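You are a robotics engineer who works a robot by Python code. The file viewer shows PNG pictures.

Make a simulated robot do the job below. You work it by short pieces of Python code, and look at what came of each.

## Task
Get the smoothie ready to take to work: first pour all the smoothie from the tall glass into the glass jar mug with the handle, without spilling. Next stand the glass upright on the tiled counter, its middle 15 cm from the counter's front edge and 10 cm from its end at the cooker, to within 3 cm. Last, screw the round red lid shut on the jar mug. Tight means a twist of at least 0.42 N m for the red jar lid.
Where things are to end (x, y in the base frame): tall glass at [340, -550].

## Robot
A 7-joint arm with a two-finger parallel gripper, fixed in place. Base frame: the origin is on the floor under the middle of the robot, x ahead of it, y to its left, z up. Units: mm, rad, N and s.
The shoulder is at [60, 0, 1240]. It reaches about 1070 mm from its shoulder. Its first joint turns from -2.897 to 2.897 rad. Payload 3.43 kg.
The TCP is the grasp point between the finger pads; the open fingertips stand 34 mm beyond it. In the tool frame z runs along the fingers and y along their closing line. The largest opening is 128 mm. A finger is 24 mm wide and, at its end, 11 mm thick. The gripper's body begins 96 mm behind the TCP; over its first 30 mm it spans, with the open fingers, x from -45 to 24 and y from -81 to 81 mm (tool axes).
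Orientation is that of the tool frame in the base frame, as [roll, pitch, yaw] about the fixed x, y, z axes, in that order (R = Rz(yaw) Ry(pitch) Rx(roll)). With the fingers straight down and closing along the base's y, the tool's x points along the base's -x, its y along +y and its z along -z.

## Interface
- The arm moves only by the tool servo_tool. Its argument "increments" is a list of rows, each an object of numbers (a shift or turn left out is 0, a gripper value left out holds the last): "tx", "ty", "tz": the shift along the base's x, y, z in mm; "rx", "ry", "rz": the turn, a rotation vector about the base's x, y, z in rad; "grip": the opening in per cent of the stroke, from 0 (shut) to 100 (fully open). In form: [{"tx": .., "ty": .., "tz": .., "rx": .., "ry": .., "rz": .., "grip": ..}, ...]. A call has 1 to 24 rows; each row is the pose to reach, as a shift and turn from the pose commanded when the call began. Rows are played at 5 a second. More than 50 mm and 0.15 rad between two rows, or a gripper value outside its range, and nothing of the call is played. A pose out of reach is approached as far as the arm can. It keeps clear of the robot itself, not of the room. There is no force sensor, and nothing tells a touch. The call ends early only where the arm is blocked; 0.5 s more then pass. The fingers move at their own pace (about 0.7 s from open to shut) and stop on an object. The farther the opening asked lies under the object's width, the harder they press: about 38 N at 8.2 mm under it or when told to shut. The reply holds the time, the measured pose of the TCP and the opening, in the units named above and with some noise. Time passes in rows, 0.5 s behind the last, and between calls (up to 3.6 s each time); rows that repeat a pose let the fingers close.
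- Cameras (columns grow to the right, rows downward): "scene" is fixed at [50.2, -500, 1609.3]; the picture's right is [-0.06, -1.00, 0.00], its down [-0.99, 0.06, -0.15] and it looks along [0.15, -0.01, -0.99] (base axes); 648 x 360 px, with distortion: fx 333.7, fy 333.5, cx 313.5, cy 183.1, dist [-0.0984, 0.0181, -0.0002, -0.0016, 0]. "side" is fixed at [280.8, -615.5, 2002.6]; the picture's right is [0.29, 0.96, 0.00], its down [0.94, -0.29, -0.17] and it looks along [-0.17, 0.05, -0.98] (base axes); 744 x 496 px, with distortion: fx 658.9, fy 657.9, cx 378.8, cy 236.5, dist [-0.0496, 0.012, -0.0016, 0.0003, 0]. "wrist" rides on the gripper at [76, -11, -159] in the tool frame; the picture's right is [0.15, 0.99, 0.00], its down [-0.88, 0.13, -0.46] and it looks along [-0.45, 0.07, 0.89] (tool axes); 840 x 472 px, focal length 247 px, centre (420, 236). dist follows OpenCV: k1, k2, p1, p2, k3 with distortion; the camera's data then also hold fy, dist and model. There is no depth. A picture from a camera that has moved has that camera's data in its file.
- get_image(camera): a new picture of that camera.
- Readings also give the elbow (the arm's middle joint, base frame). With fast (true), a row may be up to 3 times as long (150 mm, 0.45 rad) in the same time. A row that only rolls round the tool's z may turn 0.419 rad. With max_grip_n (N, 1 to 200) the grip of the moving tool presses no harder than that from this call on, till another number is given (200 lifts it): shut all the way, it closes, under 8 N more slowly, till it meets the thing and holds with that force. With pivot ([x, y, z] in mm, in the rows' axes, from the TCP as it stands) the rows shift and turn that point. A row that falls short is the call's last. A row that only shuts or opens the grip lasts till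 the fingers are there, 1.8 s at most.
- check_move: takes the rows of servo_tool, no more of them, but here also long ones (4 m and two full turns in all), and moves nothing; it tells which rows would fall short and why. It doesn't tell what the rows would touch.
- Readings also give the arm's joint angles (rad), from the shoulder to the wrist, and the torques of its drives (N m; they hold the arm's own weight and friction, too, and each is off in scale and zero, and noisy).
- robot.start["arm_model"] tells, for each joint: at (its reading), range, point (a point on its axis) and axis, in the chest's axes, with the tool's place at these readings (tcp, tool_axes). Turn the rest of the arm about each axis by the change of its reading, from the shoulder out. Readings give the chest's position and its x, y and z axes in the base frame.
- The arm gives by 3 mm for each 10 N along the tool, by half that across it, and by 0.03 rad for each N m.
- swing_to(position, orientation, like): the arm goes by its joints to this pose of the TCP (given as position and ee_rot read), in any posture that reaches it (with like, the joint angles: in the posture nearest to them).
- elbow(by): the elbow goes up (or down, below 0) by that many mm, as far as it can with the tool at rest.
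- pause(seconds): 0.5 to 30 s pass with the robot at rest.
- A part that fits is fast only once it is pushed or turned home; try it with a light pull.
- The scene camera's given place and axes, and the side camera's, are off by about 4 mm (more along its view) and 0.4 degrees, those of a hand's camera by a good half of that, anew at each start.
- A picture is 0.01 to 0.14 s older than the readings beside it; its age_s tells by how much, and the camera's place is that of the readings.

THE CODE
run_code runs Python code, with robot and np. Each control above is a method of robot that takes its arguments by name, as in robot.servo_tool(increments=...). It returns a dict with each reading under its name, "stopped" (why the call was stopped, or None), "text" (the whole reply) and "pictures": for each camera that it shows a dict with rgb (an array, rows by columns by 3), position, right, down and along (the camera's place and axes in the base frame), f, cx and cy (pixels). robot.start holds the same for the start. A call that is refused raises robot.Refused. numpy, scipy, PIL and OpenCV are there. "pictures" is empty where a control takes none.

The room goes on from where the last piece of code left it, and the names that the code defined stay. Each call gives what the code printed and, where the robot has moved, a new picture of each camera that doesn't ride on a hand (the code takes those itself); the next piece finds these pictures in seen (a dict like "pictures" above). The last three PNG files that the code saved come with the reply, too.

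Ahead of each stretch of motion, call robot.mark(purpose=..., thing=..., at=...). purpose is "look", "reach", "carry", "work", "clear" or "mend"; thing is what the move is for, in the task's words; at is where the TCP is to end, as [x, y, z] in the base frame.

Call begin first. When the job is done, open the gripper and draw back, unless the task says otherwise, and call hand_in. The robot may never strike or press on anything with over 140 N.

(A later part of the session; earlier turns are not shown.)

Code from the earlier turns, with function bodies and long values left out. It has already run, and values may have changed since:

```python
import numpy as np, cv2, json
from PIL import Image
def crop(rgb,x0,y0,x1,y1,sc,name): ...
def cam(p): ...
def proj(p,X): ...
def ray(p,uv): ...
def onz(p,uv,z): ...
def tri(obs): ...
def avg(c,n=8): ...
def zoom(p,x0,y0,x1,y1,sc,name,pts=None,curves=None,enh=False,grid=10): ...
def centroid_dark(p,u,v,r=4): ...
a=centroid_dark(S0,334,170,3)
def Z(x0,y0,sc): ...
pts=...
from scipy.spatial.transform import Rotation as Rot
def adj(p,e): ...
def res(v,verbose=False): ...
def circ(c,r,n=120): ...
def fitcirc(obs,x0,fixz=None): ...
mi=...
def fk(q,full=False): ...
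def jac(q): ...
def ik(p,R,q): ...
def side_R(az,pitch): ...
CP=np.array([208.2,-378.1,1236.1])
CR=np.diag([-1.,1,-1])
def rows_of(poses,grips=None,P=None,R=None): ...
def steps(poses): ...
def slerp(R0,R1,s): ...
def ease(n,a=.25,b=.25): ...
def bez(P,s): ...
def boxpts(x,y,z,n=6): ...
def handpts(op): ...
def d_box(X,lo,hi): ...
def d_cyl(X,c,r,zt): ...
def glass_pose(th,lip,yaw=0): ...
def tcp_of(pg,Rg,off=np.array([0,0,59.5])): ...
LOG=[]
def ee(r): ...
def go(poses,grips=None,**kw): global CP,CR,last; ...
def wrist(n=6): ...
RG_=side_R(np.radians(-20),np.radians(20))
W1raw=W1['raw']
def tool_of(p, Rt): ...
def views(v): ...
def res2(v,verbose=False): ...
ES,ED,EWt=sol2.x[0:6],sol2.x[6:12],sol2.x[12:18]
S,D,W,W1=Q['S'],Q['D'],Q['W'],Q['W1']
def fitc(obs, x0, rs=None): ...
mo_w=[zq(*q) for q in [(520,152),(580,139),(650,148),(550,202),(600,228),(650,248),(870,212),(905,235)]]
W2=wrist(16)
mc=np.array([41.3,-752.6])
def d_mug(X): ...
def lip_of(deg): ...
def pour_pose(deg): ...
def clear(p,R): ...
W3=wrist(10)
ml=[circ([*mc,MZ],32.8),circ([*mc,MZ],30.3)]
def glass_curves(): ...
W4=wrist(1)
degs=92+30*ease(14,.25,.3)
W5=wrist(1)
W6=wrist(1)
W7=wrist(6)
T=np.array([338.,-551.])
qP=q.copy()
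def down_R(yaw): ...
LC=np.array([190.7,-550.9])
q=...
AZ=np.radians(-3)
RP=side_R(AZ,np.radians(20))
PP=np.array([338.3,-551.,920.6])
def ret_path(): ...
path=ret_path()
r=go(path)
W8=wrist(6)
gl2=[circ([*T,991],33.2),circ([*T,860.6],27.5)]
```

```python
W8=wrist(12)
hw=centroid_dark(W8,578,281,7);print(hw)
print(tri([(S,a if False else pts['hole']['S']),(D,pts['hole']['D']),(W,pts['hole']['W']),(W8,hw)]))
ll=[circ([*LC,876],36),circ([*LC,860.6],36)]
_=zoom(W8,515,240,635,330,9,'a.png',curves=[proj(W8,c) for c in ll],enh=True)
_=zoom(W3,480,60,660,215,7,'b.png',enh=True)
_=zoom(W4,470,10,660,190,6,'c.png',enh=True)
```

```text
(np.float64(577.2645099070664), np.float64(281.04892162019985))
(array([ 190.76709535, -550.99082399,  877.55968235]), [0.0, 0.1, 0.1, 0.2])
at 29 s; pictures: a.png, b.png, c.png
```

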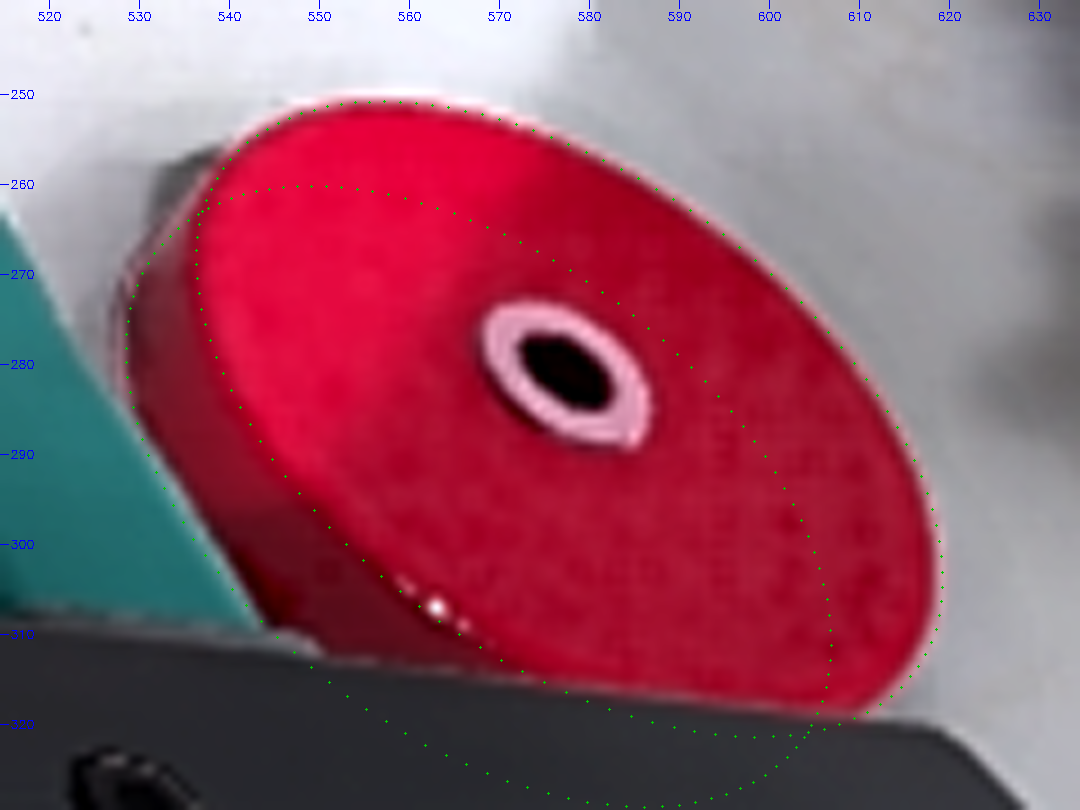

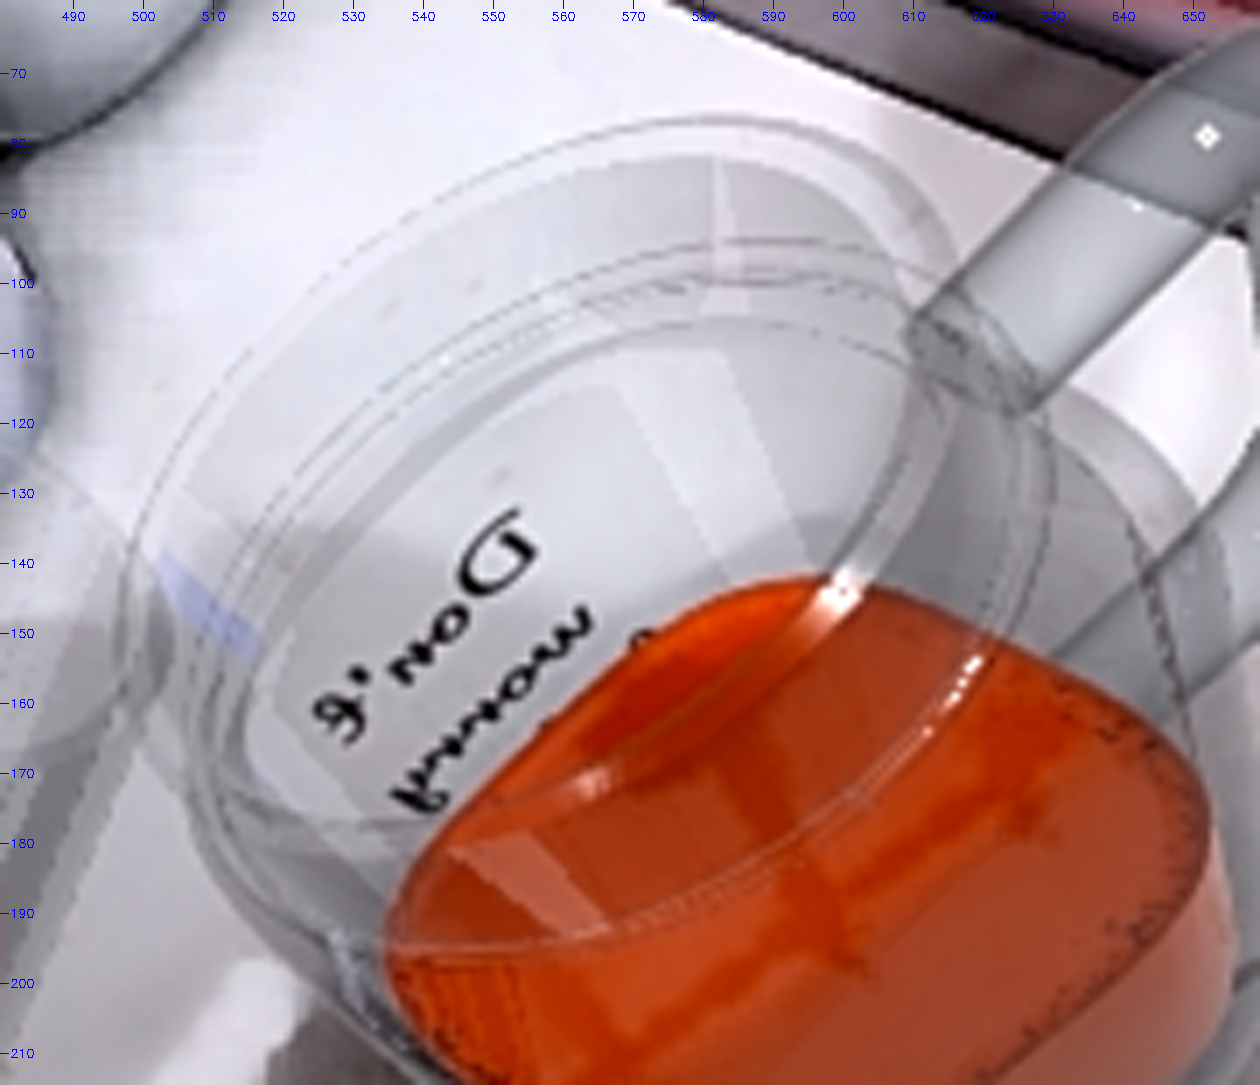

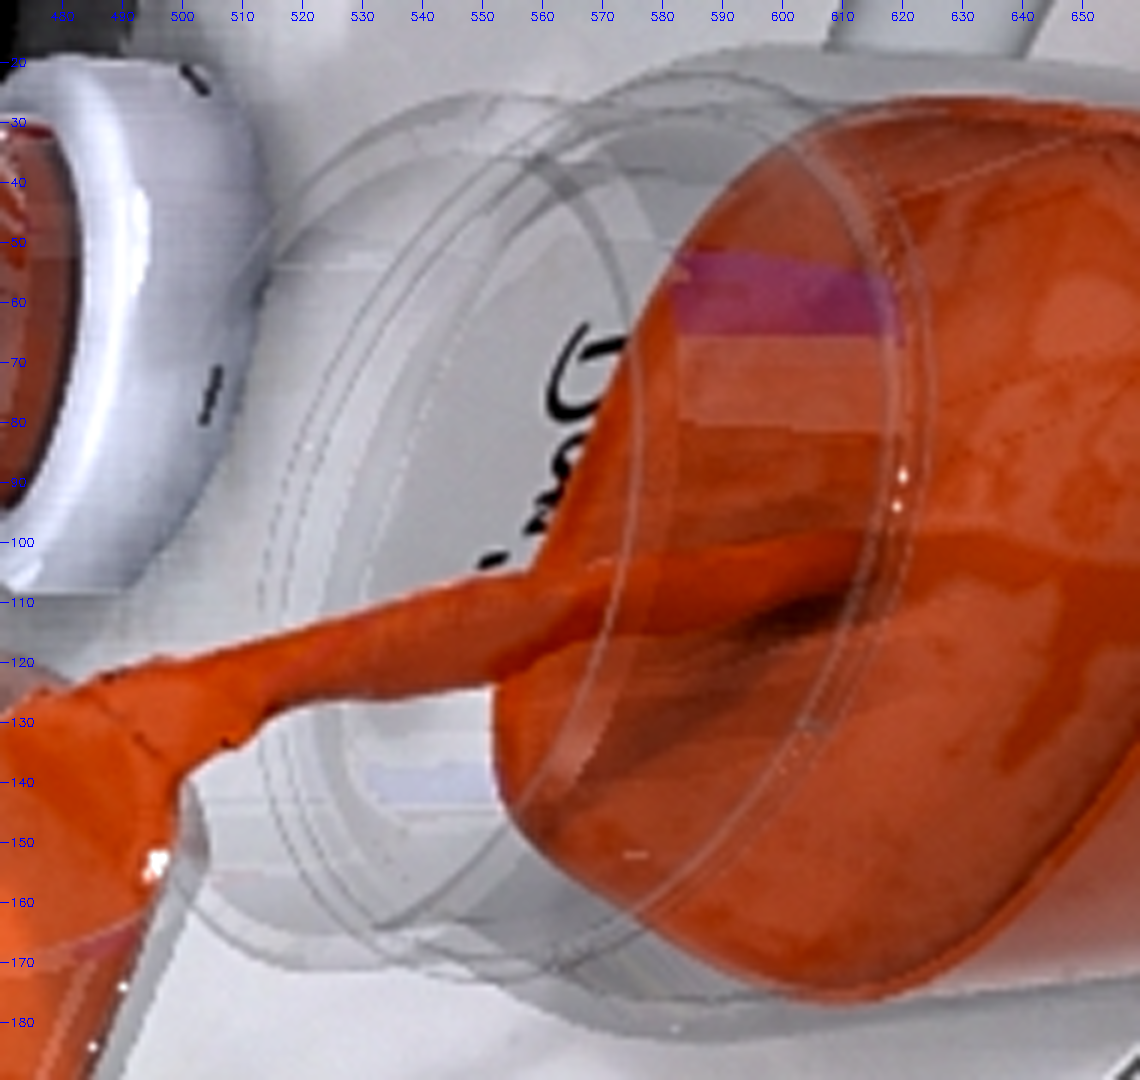

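```python
z3=Z(480,60,7);z4=Z(470,10,6)
o3=[z3(*q) for q in [(722,115),(600,130),(500,168),(400,222),(240,360),(160,480),(122,600),(830,137),(920,200),(955,270)]]
i3_=[z3(*q) for q in [(715,155),(620,165),(810,178),(880,232),(905,440),(850,540),(730,680),(560,788),(380,825),(280,815)]]
o4=[z4(*q) for q in [(505,92),(420,108),(340,160),(275,228),(200,917),(260,958),(330,971)]]
i4_=[z4(*q) for q in [(470,150),(545,172),(610,250),(638,400),(622,580),(570,740),(490,860),(400,922),(320,935),(250,920)]]
ring3=[z3(*q) for q in [(760,239),(640,257),(500,315),(350,432),(250,560),(1055,480),(1030,585),(900,260)]]
ring4=[z4(*q) for q in [(700,72),(600,98),(480,180),(360,330),(275,520),(262,680),(295,850),(370,950),(450,980),(800,105),(890,210),(933,400),(900,600)]]
print('rim',fitc([(W3,o3,0),(W3,i3_,1),(W4,o4,0),(W4,i4_,1)],[41,-752.6,989.5,33,30]))
print('ring',fitc([(W3,ring3,0),(W4,ring4,0)],[41,-752.6,974,35]))
print('rim+fixed',fitc([(W3,o3,0),(W3,i3_,1),(W4,o4,0),(W4,i4_,1),(S,mi[0][1],1),(D,mi[1][1][:6],1),(W1,mo_w[:3],0),(W1,mo_w[3:],1)],[41,-752.6,989.5,33,30]))
for nm,v,o,i in(('W3',W3,o3,i3_),('W4',W4,o4,i4_)):
    print(nm,fitcirc([(v,o)],[41,-752,989,33],fixz=989),fitcirc([(v,i)],[41,-752,989,30],fixz=989))
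```

```text
rim (array([  39.8, -753.7,  989.1,   32.1,   29.2]), array([-0.7, -0.9, -0.5, -0.5, -0.5, -0.3,  0.2,  0. ,  0.3,  0.5, -0.1,
        0.4, -0. , -0.2, -0.8,  0. , -0.5, -0.8,  0.1, -0.1, -0.6,  0. ,
        0.4,  0.4, -0.3,  0.4,  0.5,  0.6,  0.2, -0.1,  0.9,  0.5, -0.7,
       -1.2, -0.2,  1. ,  0.3]))
ring (array([  39.6, -753. ,  971.3,   34.2]), array([-0.4, -0.7, -0.5,  0.5,  0.8,  0.1,  0.6,  0.1, -0.7, -0.1,  0.3,
        0.1, -1.1,  0.2,  0.2, -0.4,  0.2,  0.6,  0.6, -1. , -1.8]))
rim+fixed (array([  39.8, -753.5,  989.5,   32.1,   29.3]), array([-0.6, -0.8, -0.4, -0.4, -0.4, -0.2,  0.2,  0.1,  0.3,  0.5,  0.3,
        0.7,  0.3,  0.2, -0.6,  0.2, -0.4, -0.7,  0.2,  0.1, -1. , -0.2,
        0.4,  0.5,  0.1,  0.7,  0.6,  0.6, -0. , -0.4,  0.6,  0.3, -0.8,
       -1.1,  0. ,  1.5,  0.9, -0.5, -0.1, -0.4, -0.9, -1. , -0.8, -0.7,
       -0.5, -1.2, -1.5, -1.9, -1.7, -1.5, -1. , -0.3,  0.9,  1.4, -1.5,
       -0.9]))
W3 (array([  39.4, -754.5,  989. ,   31.9]), np.float64(0.2)) (array([  39.7, -753.5,  989. ,   29.2]), np.float64(0.3))
W4 (array([  39.8, -753.7,  989. ,   32.1]), np.float64(0.3)) (array([  39.8, -753.4,  989. ,   29. ]), np.float64(0.6))
at 29 s; pictures: none, as the robot has not moved
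```

```python
mc=np.array([39.7,-753.6]);MZ=989.3;LC=np.array([190.8,-551.0])
YAW=np.radians(-80);RD=down_R(YAW);LG=np.array([*LC,897.0])
A1=np.array([333.,-478,990]);RA=slerp(RP,RD,.36)
p1_=[(PP,RP)]+[(bez([PP,PP-RP[:,2]*45,A1],s),slerp(RP,RA,s**1.5)) for s in ease(6,.4,.3)]
g1=[88]*7
n=14;ss=ease(n,.2,.45)
p2_=[(bez([A1,A1+[-60,25,20],[*(LC+[5,10]),1030],[*LC,960],LG],s),slerp(RA,RD,min(1,s/.8))) for s in ss]
g2=[88-13*s for s in ss]
print(steps(p1_+p2_))
q=np.array(last['joint angles'])
for (p,R),g in zip(p1_+p2_,g1+g2):
    q=ik(p,R,q);H={k:v@R.T+p for k,v in handpts(g*1.28).items()}
    print(p.round(),q.round(2),{k:round(d_cyl(v,T,33.3,992)) for k,v in H.items()},'box',min(round(d_box(v,[-110,-690,860],[75,-505,948])) for v in H.values()),'lid',round(d_cyl(H['fing'],LC,37,878)),'z',round(H['fing'][:,2].min()-860.6,1))
for s in np.linspace(0,1,11)[1:]: q=ik(bez([[*LC,897],[*LC,1050],[*mc,1100],[*mc,1020]],s),RD,q)
print(q.round(2))
print(robot.check_move(increments=rows_of(p1_+p2_))['text'])
```

```text
(array([ 0. ,  4.8, 15.8, 23.1, 25.4, 25.1,  8.8,  5.2, 15.9, 25. , 26.3,
       25.5, 23.9, 22.4, 21.9, 21.8, 20. , 15.8, 10.4,  5.7,  3. ]), array([0.   , 0.005, 0.043, 0.095, 0.125, 0.132, 0.047, 0.019, 0.06 ,
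       0.096, 0.1  , 0.1  , 0.1  , 0.1  , 0.1  , 0.096, 0.022, 0.   ,
       0.   , 0.   , 0.   ]))
[ 338. -551.  921.] [ 1.58  1.68 -2.31  2.08  0.37 -1.77 -0.7 ] {'fing': 23, 'body': 49, 'cam': 90, 'wrist': 115} box 183 lid 47 z 37.1
[ 339. -547.  922.] [ 1.58  1.69 -2.3   2.09  0.38 -1.77 -0.7 ] {'fing': 23, 'body': 53, 'cam': 94, 'wrist': 119} box 184 lid 48 z 38.6
[ 339. -532.  930.] [ 1.59  1.7  -2.27  2.13  0.42 -1.77 -0.71] {'fing': 23, 'body': 65, 'cam': 107, 'wrist': 133} box 185 lid 49 z 44.4
[ 338. -514.  943.] [ 1.63  1.74 -2.21  2.2   0.51 -1.73 -0.75] {'fing': 22, 'body': 79, 'cam': 126, 'wrist': 151} box 187 lid 58 z 55.3
[ 337. -497.  962.] [ 1.68  1.8  -2.12  2.26  0.64 -1.65 -0.81] {'fing': 24, 'body': 97, 'cam': 146, 'wrist': 170} box 186 lid 73 z 70.4
[ 334. -482.  982.] [ 1.74  1.85 -2.01  2.29  0.8  -1.55 -0.9 ] {'fing': 31, 'body': 116, 'cam': 166, 'wrist': 190} box 187 lid 91 z 87.9
[ 333. -478.  990.] [ 1.77  1.87 -1.98  2.29  0.86 -1.51 -0.94] {'fing': 33, 'body': 123, 'cam': 173, 'wrist': 197} box 188 lid 98 z 94.6
[ 328. -476.  992.] [ 1.78  1.88 -1.97  2.3   0.88 -1.5  -0.95] {'fing': 31, 'body': 124, 'cam': 174, 'wrist': 198} box 184 lid 98 z 95.8
[ 313. -474.  996.] [ 1.84  1.9  -1.94  2.32  0.94 -1.44 -1.01] {'fing': 24, 'body': 128, 'cam': 178, 'wrist': 202} box 171 lid 98 z 99.5
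[ 289. -477. 1002.] [ 1.94  1.93 -1.89  2.32  1.04 -1.34 -1.13] {'fing': 15, 'body': 128, 'cam': 178, 'wrist': 202} box 148 lid 97 z 104.5
[ 265. -488. 1006.] [ 2.03  1.95 -1.86  2.28  1.16 -1.24 -1.28] {'fing': 9, 'body': 123, 'cam': 176, 'wrist': 198} box 125 lid 96 z 107.2
[ 244. -501. 1005.] [ 2.1   1.96 -1.85  2.22  1.28 -1.16 -1.46] {'fing': 8, 'body': 116, 'cam': 172, 'wrist': 191} box 104 lid 93 z 106.0
[ 225. -515.  999.] [ 2.14  1.95 -1.85  2.14  1.42 -1.12 -1.64] {'fing': 17, 'body': 106, 'cam': 166, 'wrist': 183} box 86 lid 86 z 100.2
[ 211. -528.  987.] [ 2.15  1.92 -1.86  2.05  1.54 -1.12 -1.81] {'fing': 25, 'body': 95, 'cam': 155, 'wrist': 171} box 71 lid 75 z 89.7
[ 201. -539.  971.] [ 2.14  1.88 -1.88  1.95  1.64 -1.14 -1.96] {'fing': 33, 'body': 79, 'cam': 142, 'wrist': 156} box 59 lid 59 z 74.5
[ 195. -546.  951.] [ 2.13  1.83 -1.9   1.86  1.72 -1.18 -2.08] {'fing': 35, 'body': 61, 'cam': 126, 'wrist': 138} box 49 lid 40 z 56.3
[ 192. -549.  932.] [ 2.12  1.8  -1.93  1.82  1.72 -1.18 -2.11] {'fing': 37, 'body': 46, 'cam': 113, 'wrist': 121} box 47 lid 23 z 37.2
[ 191. -551.  916.] [ 2.11  1.78 -1.95  1.81  1.7  -1.16 -2.11] {'fing': 38, 'body': 36, 'cam': 103, 'wrist': 107} box 44 lid 12 z 21.5
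[ 191. -551.  906.] [ 2.11  1.77 -1.96  1.81  1.68 -1.15 -2.11] {'fing': 39, 'body': 32, 'cam': 96, 'wrist': 99} box 41 lid 11 z 11.1
[ 191. -551.  900.] [ 2.1   1.76 -1.97  1.8   1.67 -1.15 -2.1 ] {'fing': 39, 'body': 31, 'cam': 93, 'wrist': 94} box 41 lid 11 z 5.4
[ 191. -551.  897.] [ 2.1   1.75 -1.97  1.8   1.67 -1.14 -2.1 ] {'fing': 39, 'body': 31, 'cam': 91, 'wrist': 91} box 41 lid 11 z 2.4
[ 2.06  1.76 -1.85  1.03  1.88 -1.43 -2.83]
every row is in reach
at 29 s; pictures: scene, side
```

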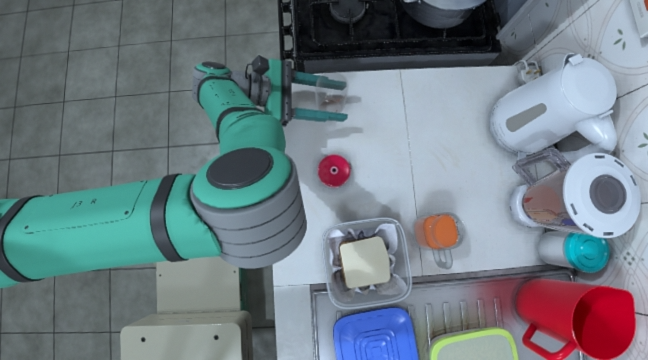

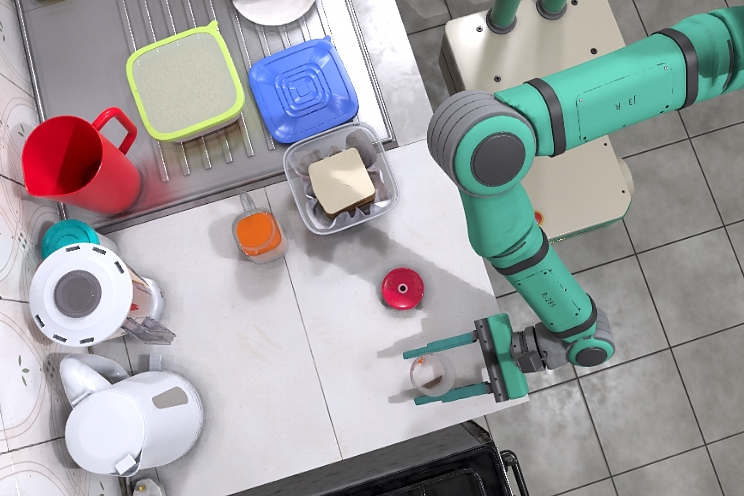

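```python
A1=np.array([333.,-464,995]);RA=slerp(RP,RD,.38)
p1_=[(PP,RP)]+[(bez([PP,PP-RP[:,2]*50,A1],s),slerp(RP,RA,s**1.5)) for s in ease(6,.4,.3)]
g1=[88]*7
n=14;ss=ease(n,.2,.45)
p2_=[(bez([A1,A1+[-75,25,25],[*(LC+[0,30]),1035],[*LC,965],LG],s),slerp(RA,RD,min(1,s/.8))) for s in ss]
g2=[88-14*min(1,s/.5) for s in ss]
print(steps(p1_+p2_))
cl=[min(round(d_cyl(v@R.T+p,T,33.3,992)) for v in handpts(g*1.28).values()) for (p,R),g in zip(p1_+p2_,g1+g2)];print(cl)
assert min(cl)>=20 and steps(p1_+p2_)[1].max()<.15
robot.mark(purpose='clear',thing='tall glass',at=A1.tolist())
r=go(p1_,g1,max_grip_n=200)
assert not r['stopped']
robot.mark(purpose='reach',thing='round red lid',at=LG.tolist())
r=go(p2_,g2)
W9=wrist(8)
_=zoom(W9,220,40,620,330,3,'a.png',curves=[proj(W9,c) for c in ll+gl2+ml],grid=40)
```

```text
(array([ 0. ,  5.3, 17.7, 26.2, 28.9, 28.3, 10. ,  6.3, 18.8, 27.7, 27.2,
       25.6, 24.1, 23.3, 23.4, 23.5, 21.4, 16.9, 11.1,  6.1,  3.2]), array([0.   , 0.006, 0.045, 0.1  , 0.132, 0.139, 0.05 , 0.018, 0.058,
       0.093, 0.097, 0.097, 0.097, 0.097, 0.097, 0.093, 0.021, 0.   ,
       0.   , 0.   , 0.   ]))
[23, 23, 23, 23, 28, 39, 43, 41, 35, 29, 25, 26, 32, 37, 40, 40, 39, 37, 32, 31, 31]
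t 31.3 stopped None pos [332.5, -464.2, 994.4] err [-0.5 -0.2 -0.6] roterr [ 0.0002  0.0009 -0.0011] open 112.3
 q [1.772, 1.866, -1.943, 2.318, 0.899, -1.538, -0.948] tau [0.29, 18.37, 9.89, -2.98, -0.81, -0.56, 0.23] elbow [15.3, -418.4, 1352.0]
t 34.6 stopped None pos [191.8, -551.7, 897.2] err [ 1.  -0.7  0.2] roterr [-0.0019 -0.0009  0.0013] open 95.3
 q [2.133, 1.667, -1.881, 1.801, 1.595, -1.246, -2.096] tau [0.14, 21.07, 11.84, -2.4, -0.24, 0.18, 0.27] elbow [-136.8, -387.5, 1269.9]
at 35 s; pictures: scene, side, a.png
```

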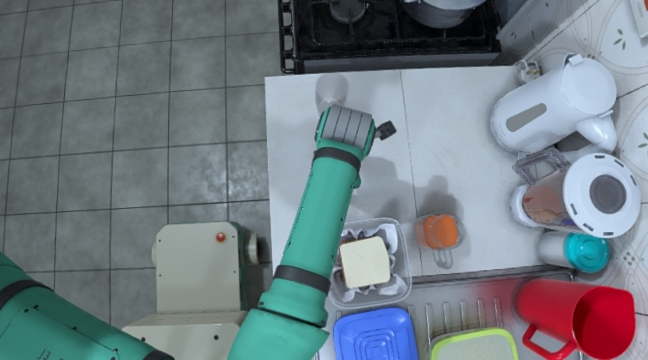

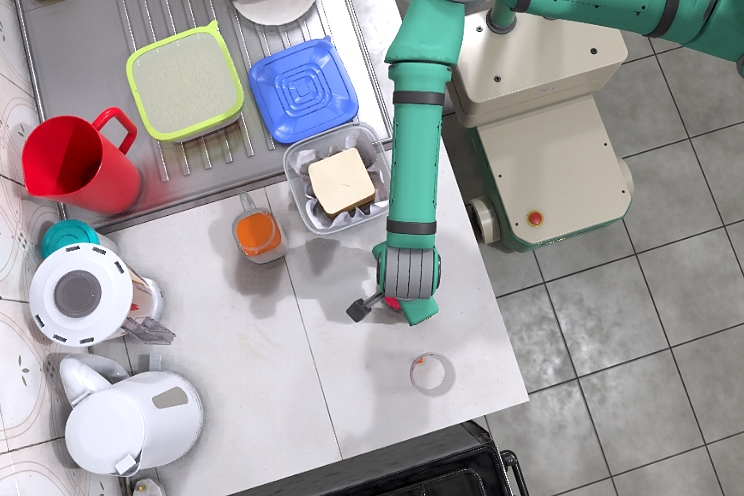

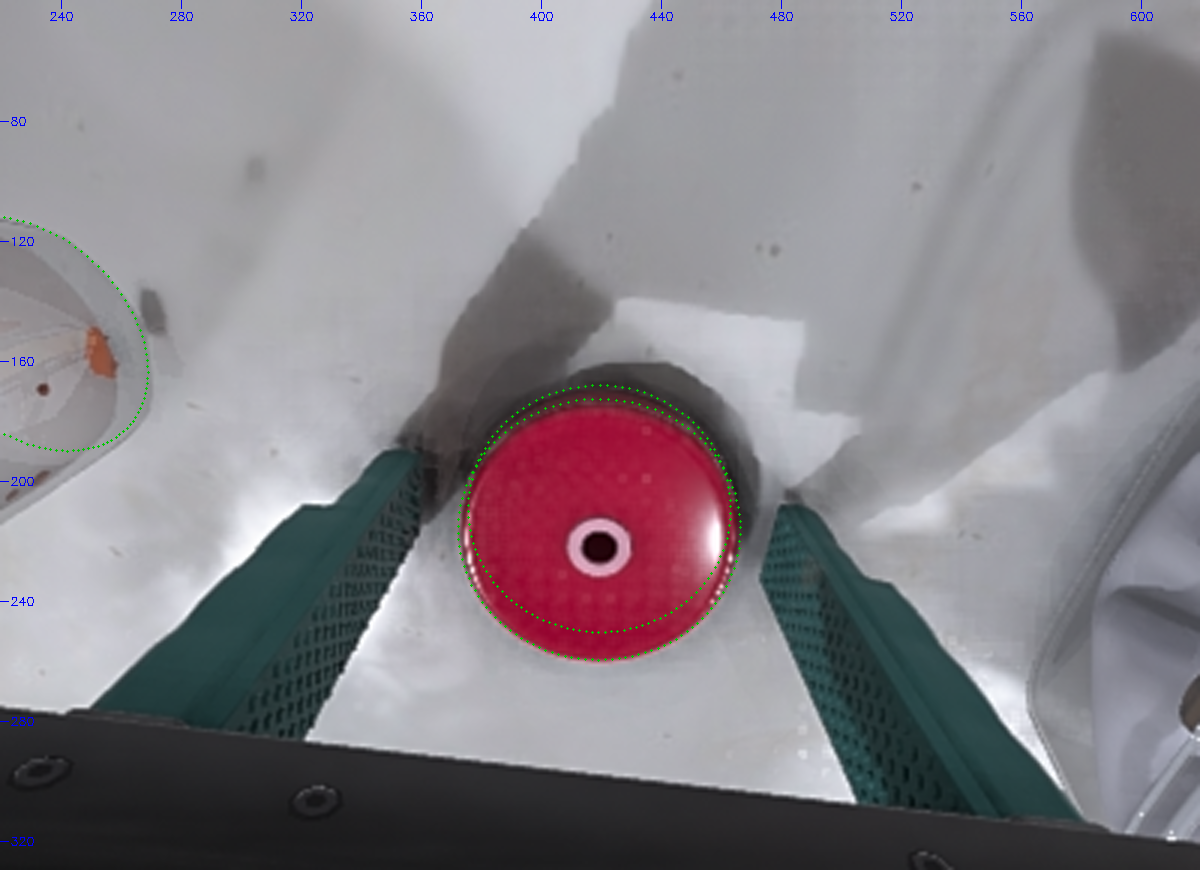

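```python
def hole_in_tool(Wv,zt=None,guess=(419,222)):
    uv=centroid_dark(Wv,*guess,7);raw=Wv['raw'];pp,RR=tool_of(raw,Wv['Rt']);C,Dd=ray(Wv,uv)
    Ct=RR.T@(C-pp);dt=RR.T@Dd[0];zt=pp[2]-877.6 if zt is None else zt
    return np.round(uv,2),(Ct+dt*(zt-Ct[2])/dt[2]).round(2),pp.round(1)
print(hole_in_tool(W9))
HOV=np.array([*mc,1034.])
n=15;ss=ease(n,.25,.45)
path=[(bez([LG,LG+[0,0,110],[150,-620,1070],[*(mc+[8,10]),1085],HOV],s),RD) for s in ss]
lidpts=np.vstack([circ([0,0,z],37,48) for z in (21,36.4)])
def d_mug(X): return min(d_cyl(X,mc,33,MZ),d_box(X,[3,-790,860],[77,-717,968]))
print(steps(path)[0])
cl=[(round(min(d_mug(v@R.T+p) for v in list(handpts(72).values())+[lidpts])),round(min(d_box(v@R.T+p,[-110,-690,860],[75,-505,948]) for v in list(handpts(72).values())+[lidpts]))) for p,R in path];print(cl)
assert min(c[0] for c in cl)>=7 and min(c[1] for c in cl)>20
print(robot.check_move(increments=rows_of(path))['text'])
robot.mark(purpose='carry',thing='round red lid',at=HOV.tolist())
r=go([(LG,RD)]+path,[0]*(n+1))
W10=wrist(10);S10=adj(avg('scene'),ES);D10=adj(avg('side'),ED)
print(hole_in_tool(W10,19.6))
ml=[circ([*mc,MZ],32.1),circ([*mc,971.4],34.2)]
_=zoom(W10,320,90,560,300,5,'a.png',curves=[proj(W10,c) for c in ml],grid=20)
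```

```text
(array([419.39, 222.  ]), array([-1.05,  0.54, 16.43]), array([ 191. , -550.7,  894. ]))
[ 6.4 17.1 29.8 35.9 36.3 37.2 38.2 38.1 36.  29.9 21.1 13.2  7.7  4.2
  2.4]
[(133, 53), (140, 57), (148, 54), (134, 53), (114, 48), (90, 54), (68, 65), (46, 73), (36, 77), (34, 75), (28, 70), (20, 65), (14, 61), (11, 58), (9, 56)]
every row is in reach
t 38.4 stopped None pos [38.2, -754.2, 1034.1] err [-1.5 -0.6  0.1] roterr [-0.0019 -0.0009  0.0013] open 73.0
 q [2.07, 1.731, -1.752, 1.023, 1.803, -1.499, -2.817] tau [-0.06, 26.22, 9.97, -4.4, -0.23, 0.12, 0.22] elbow [-112.7, -401.9, 1300.4]
(array([418.19, 224.1 ]), array([-4.34,  0.06, 19.6 ]), array([  39.3, -754. , 1032. ]))
at 38 s; pictures: scene, side, a.png
```

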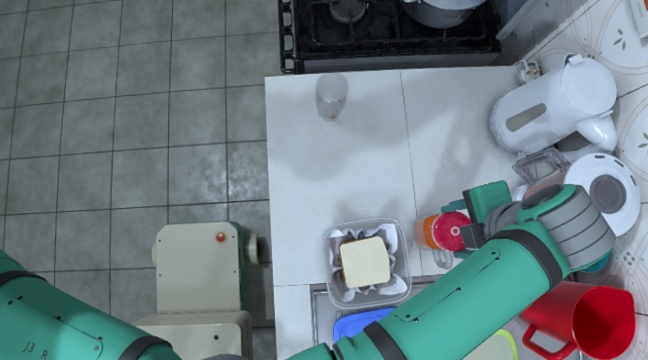

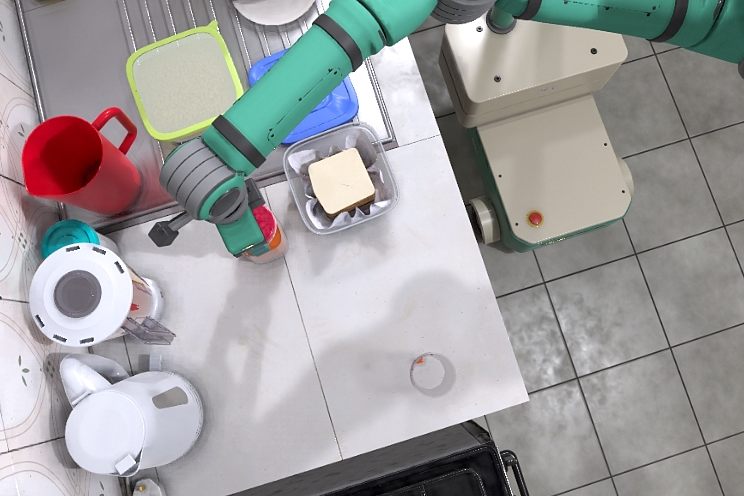

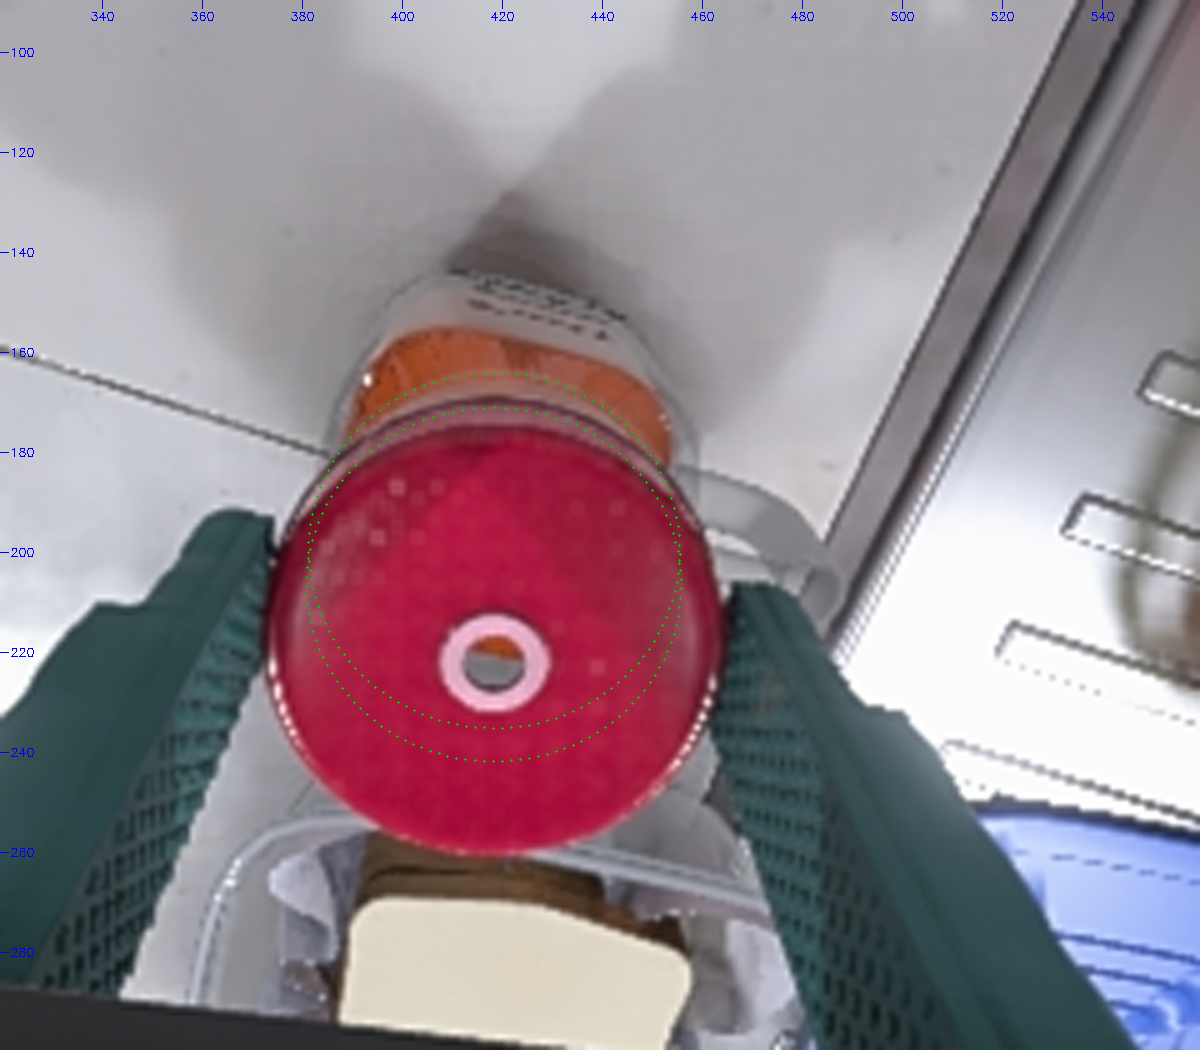

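```python
ps=[robot.get_image(camera='wrist')['pictures']['wrist'] for i in range(12)]
print(np.array([p['position'] for p in ps]).mean(0),np.array([p['position'] for p in ps]).std(0),np.array([p['along'] for p in ps]).std(0))
print('nominal cam from commanded',CP+CR@[76,-11,-159], 'from measured',np.array(last['position'])+ee(last)@[76,-11,-159])
for r_,Wv in ((LOG[0],W1raw),(LOG[1],W2['raw']),(LOG[2],W3['raw']),(LOG[3],W4['raw']),(LOG[5],W8['raw']),(LOG[7],W9['raw']),(LOG[8],W10['raw'])):
    print((ee(r_).T@(Wv['position']-np.array(r_['position']))).round(1))
W10=wrist(20)
_=zoom(W10,360,130,500,270,8,'a.png',enh=True)
i1=zoom(S10,405,195,485,275,9,'b.png',enh=True,curves=[proj(S10,c) for c in [circ([*mc,CP[2]-21],36),circ([*mc,CP[2]-36.4],36.5)]])
i2=zoom(D10,220,190,300,270,9,'b.png',enh=True,curves=[proj(D10,c) for c in [circ([*mc,CP[2]-21],36),circ([*mc,CP[2]-36.4],36.5)]])
Image.fromarray(np.hstack([i1,i2])).save('b.png')
```

```text
[  63.5 -827.2 1192.8] [0.00000000e+00 1.13686838e-13 2.27373675e-13] [2.77555756e-17 1.11022302e-16 1.11022302e-16]
nominal cam from commanded [  63.73014679 -826.53525927 1193.        ] from measured [  62.17384808 -826.80806104 1193.25817315]
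[  78.2  -12.1 -160.8]
[  77.2  -11.1 -159.2]
[  76.5  -10.5 -160.6]
[  76.2  -11.5 -159.6]
[  75.8  -12.2 -159.1]
[  75.6  -10.2 -157.4]
[  76.6  -12.2 -158.5]
at 38 s; pictures: a.png, b.png
```

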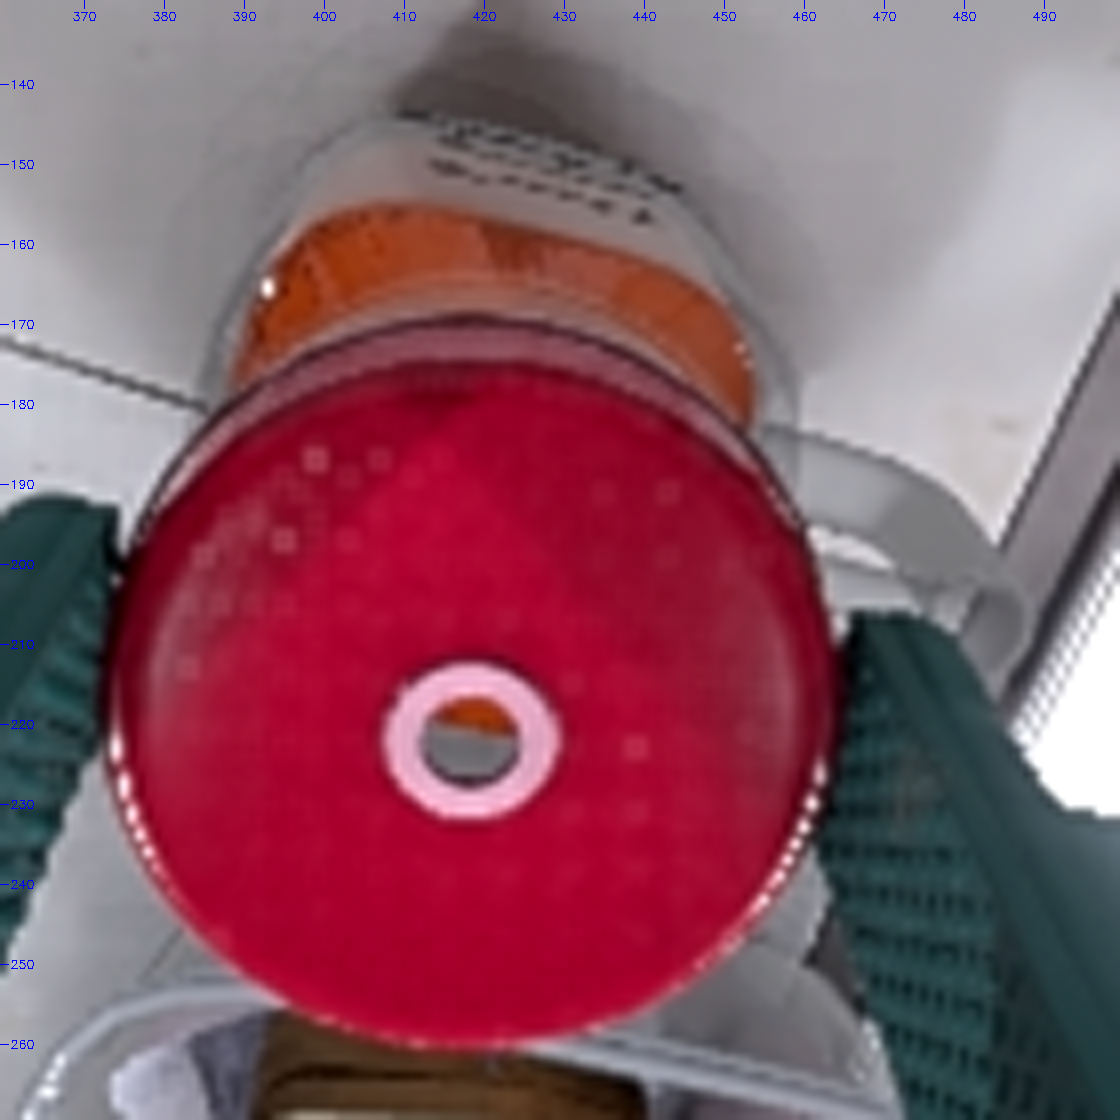

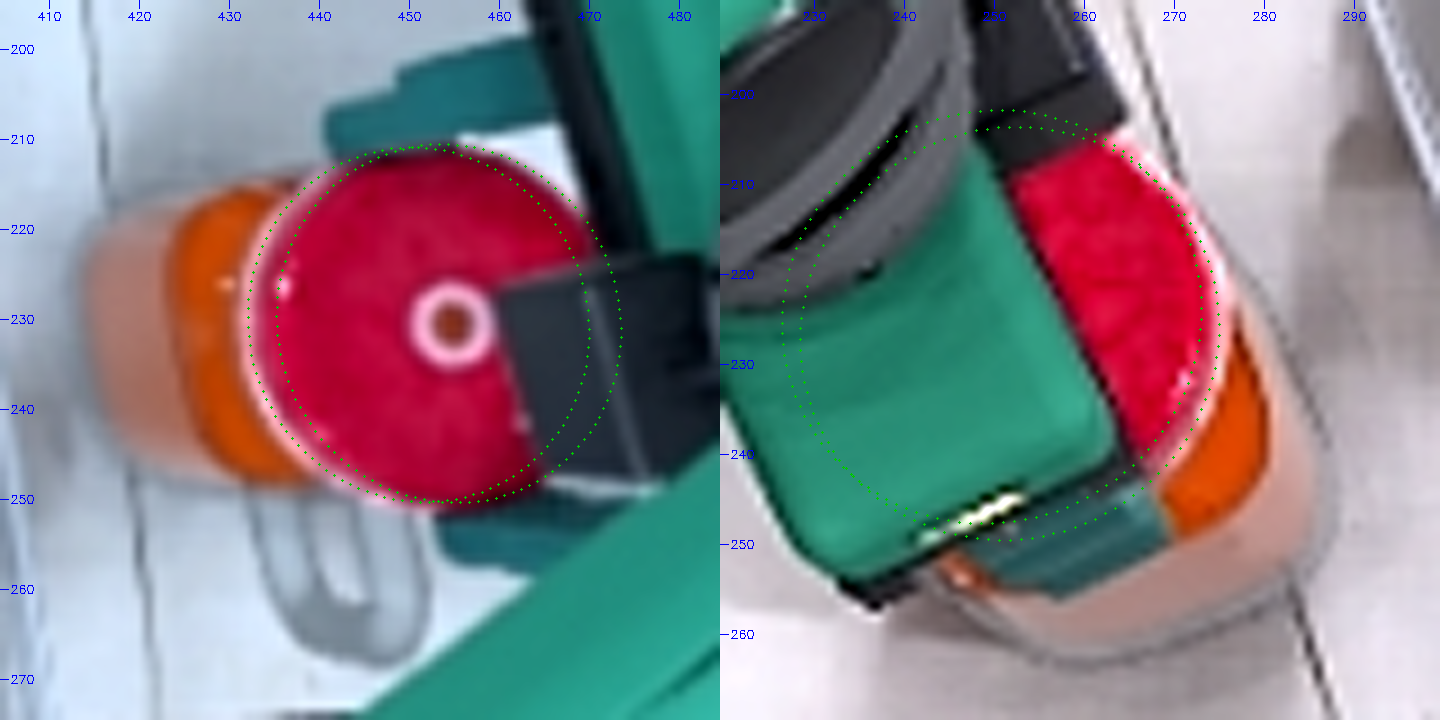

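```python
z10=Z(360,130,8)
g_w=z10(471,740);g_s=Z(405,195,9)(452,325)
print('grommet wrist',onz(W10,[g_w],CP[2]-19.4).round(1),'scene',onz(S10,[g_s],CP[2]-19.4).round(1),tri([(W10,g_w),(S10,g_s)]))
top=[z10(*q) for q in [(110,700),(135,820),(200,930),(320,1015),(470,1051),(620,1020),(740,935),(812,815),(836,690),(470,366),(300,410),(640,395)]]
print('lid top',fitcirc([(W10,top)],[40,-753,1013,36],fixz=CP[2]-21.5))
bot=[z10(*q) for q in [(470,314),(350,332),(250,385),(180,460),(600,332),(700,385),(780,470)]]
print('lid bottom',fitcirc([(W10,bot)],[40,-753,998,37],fixz=CP[2]-36))
ring=[z10(*q) for q in [(470,268),(390,277),(560,282),(300,320),(660,330)]]
X=onz(W10,ring,971.4);print('ring r',np.hypot(*(X[:,:2]-mc).T).round(1))
print('scene mouth',fitcirc([(S,mi[0][1])],[40,-753,989,29],fixz=989.3),np.hypot(*(onz(S,mi[0][1],989.3)[:,:2]-mc).T).round(1))
_=zoom(S,415,205,475,255,14,'a.png',curves=[proj(S,c) for c in [circ([*mc,MZ],32.1),circ([*mc,MZ],29.2),circ([*mc,971.4],34.2,40)]],enh=True)
```

```text
grommet wrist [[  39.1 -752.4 1014.6]] scene [[  39.1 -753.3 1014.6]] (array([  39.19963929, -752.88082387, 1015.652031  ]), [0.1, 0.1])
lid top (array([  38.8, -752.2, 1013. ,   35.5]), np.float64(0.8))
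lid bottom (array([  38.7, -752.8,  998. ,   37. ]), np.float64(0.2))
ring r [35.1 35.2 35.  34.9 35.2]
scene mouth (array([  38.9, -754.1,  989. ,   30.9]), np.float64(0.3)) [30.4 29.7 30.1 31.1 31. ]
at 38 s; pictures: a.png
```

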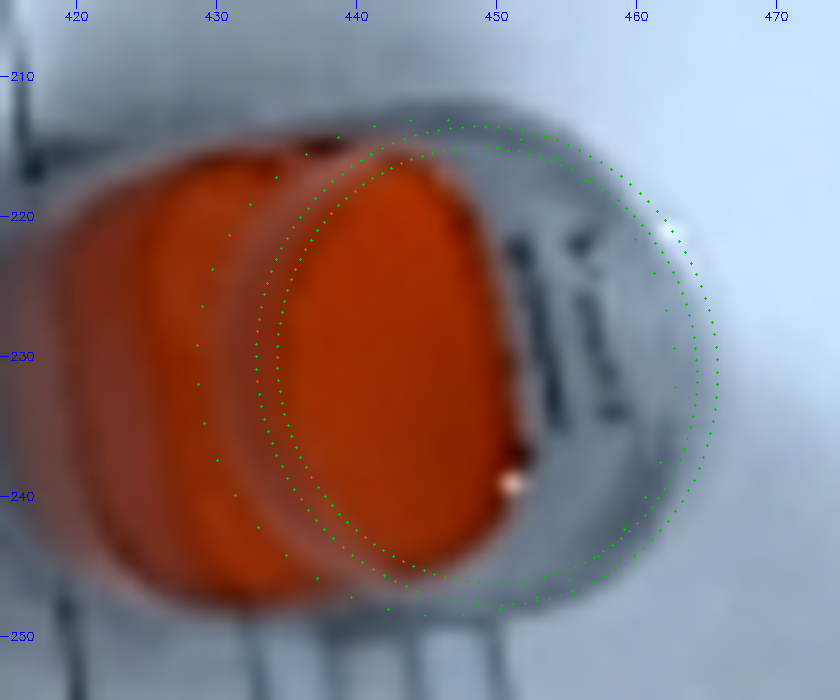

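```python
LT=np.array([-1.2,0,0])            # lid axis in the tool frame
AXY=np.array([39.9,-753.6])
def screw_pose(turn,z):
    R=down_R(YAW-turn);return np.array([*AXY,z])-R@LT,R
pe,_R=screw_pose(0,1012.5);print(pe)
p0=CP.copy()
path=[(np.r_[p0[:2]+(pe-p0)[:2]*min(1,s*3),p0[2]+(pe[2]-p0[2])*s],RD) for s in ease(6,.3,.5)]
robot.mark(purpose='carry',thing='round red lid',at=pe.round(1).tolist())
r=go(path)
W11=wrist(10);S11=adj(avg('scene'),ES)
i1=zoom(W10,340,130,520,280,5,'a.png');i2=zoom(W11,340,130,520,280,5,'a.png');Image.fromarray(np.hstack([i1,i2])).save('a.png')
i1=zoom(S10,405,195,485,275,9,'b.png');i2=zoom(S11,405,195,485,275,9,'b.png');Image.fromarray(np.hstack([i1,i2])).save('b.png')
print(W11['raw']['position']-CR@[76.6,-11.4,-159.3])
```

```text
[  40.10837781 -754.7817693  1012.5       ]
t 39.9 stopped None pos [39.5, -756.0, 1015.4] err [-0.6 -1.2  2.9] roterr [0.0019 0.0009 0.0003] open 72.5
 q [2.065, 1.703, -1.756, 1.016, 1.78, -1.487, -2.817] tau [-2.18, 22.97, 8.35, -3.19, 0.3, 0.16, 0.22] elbow [-111.5, -399.7, 1289.4]
[  39.27174121 -755.14331534 1014.2       ]
at 40 s; pictures: scene, side, a.png, b.png
```

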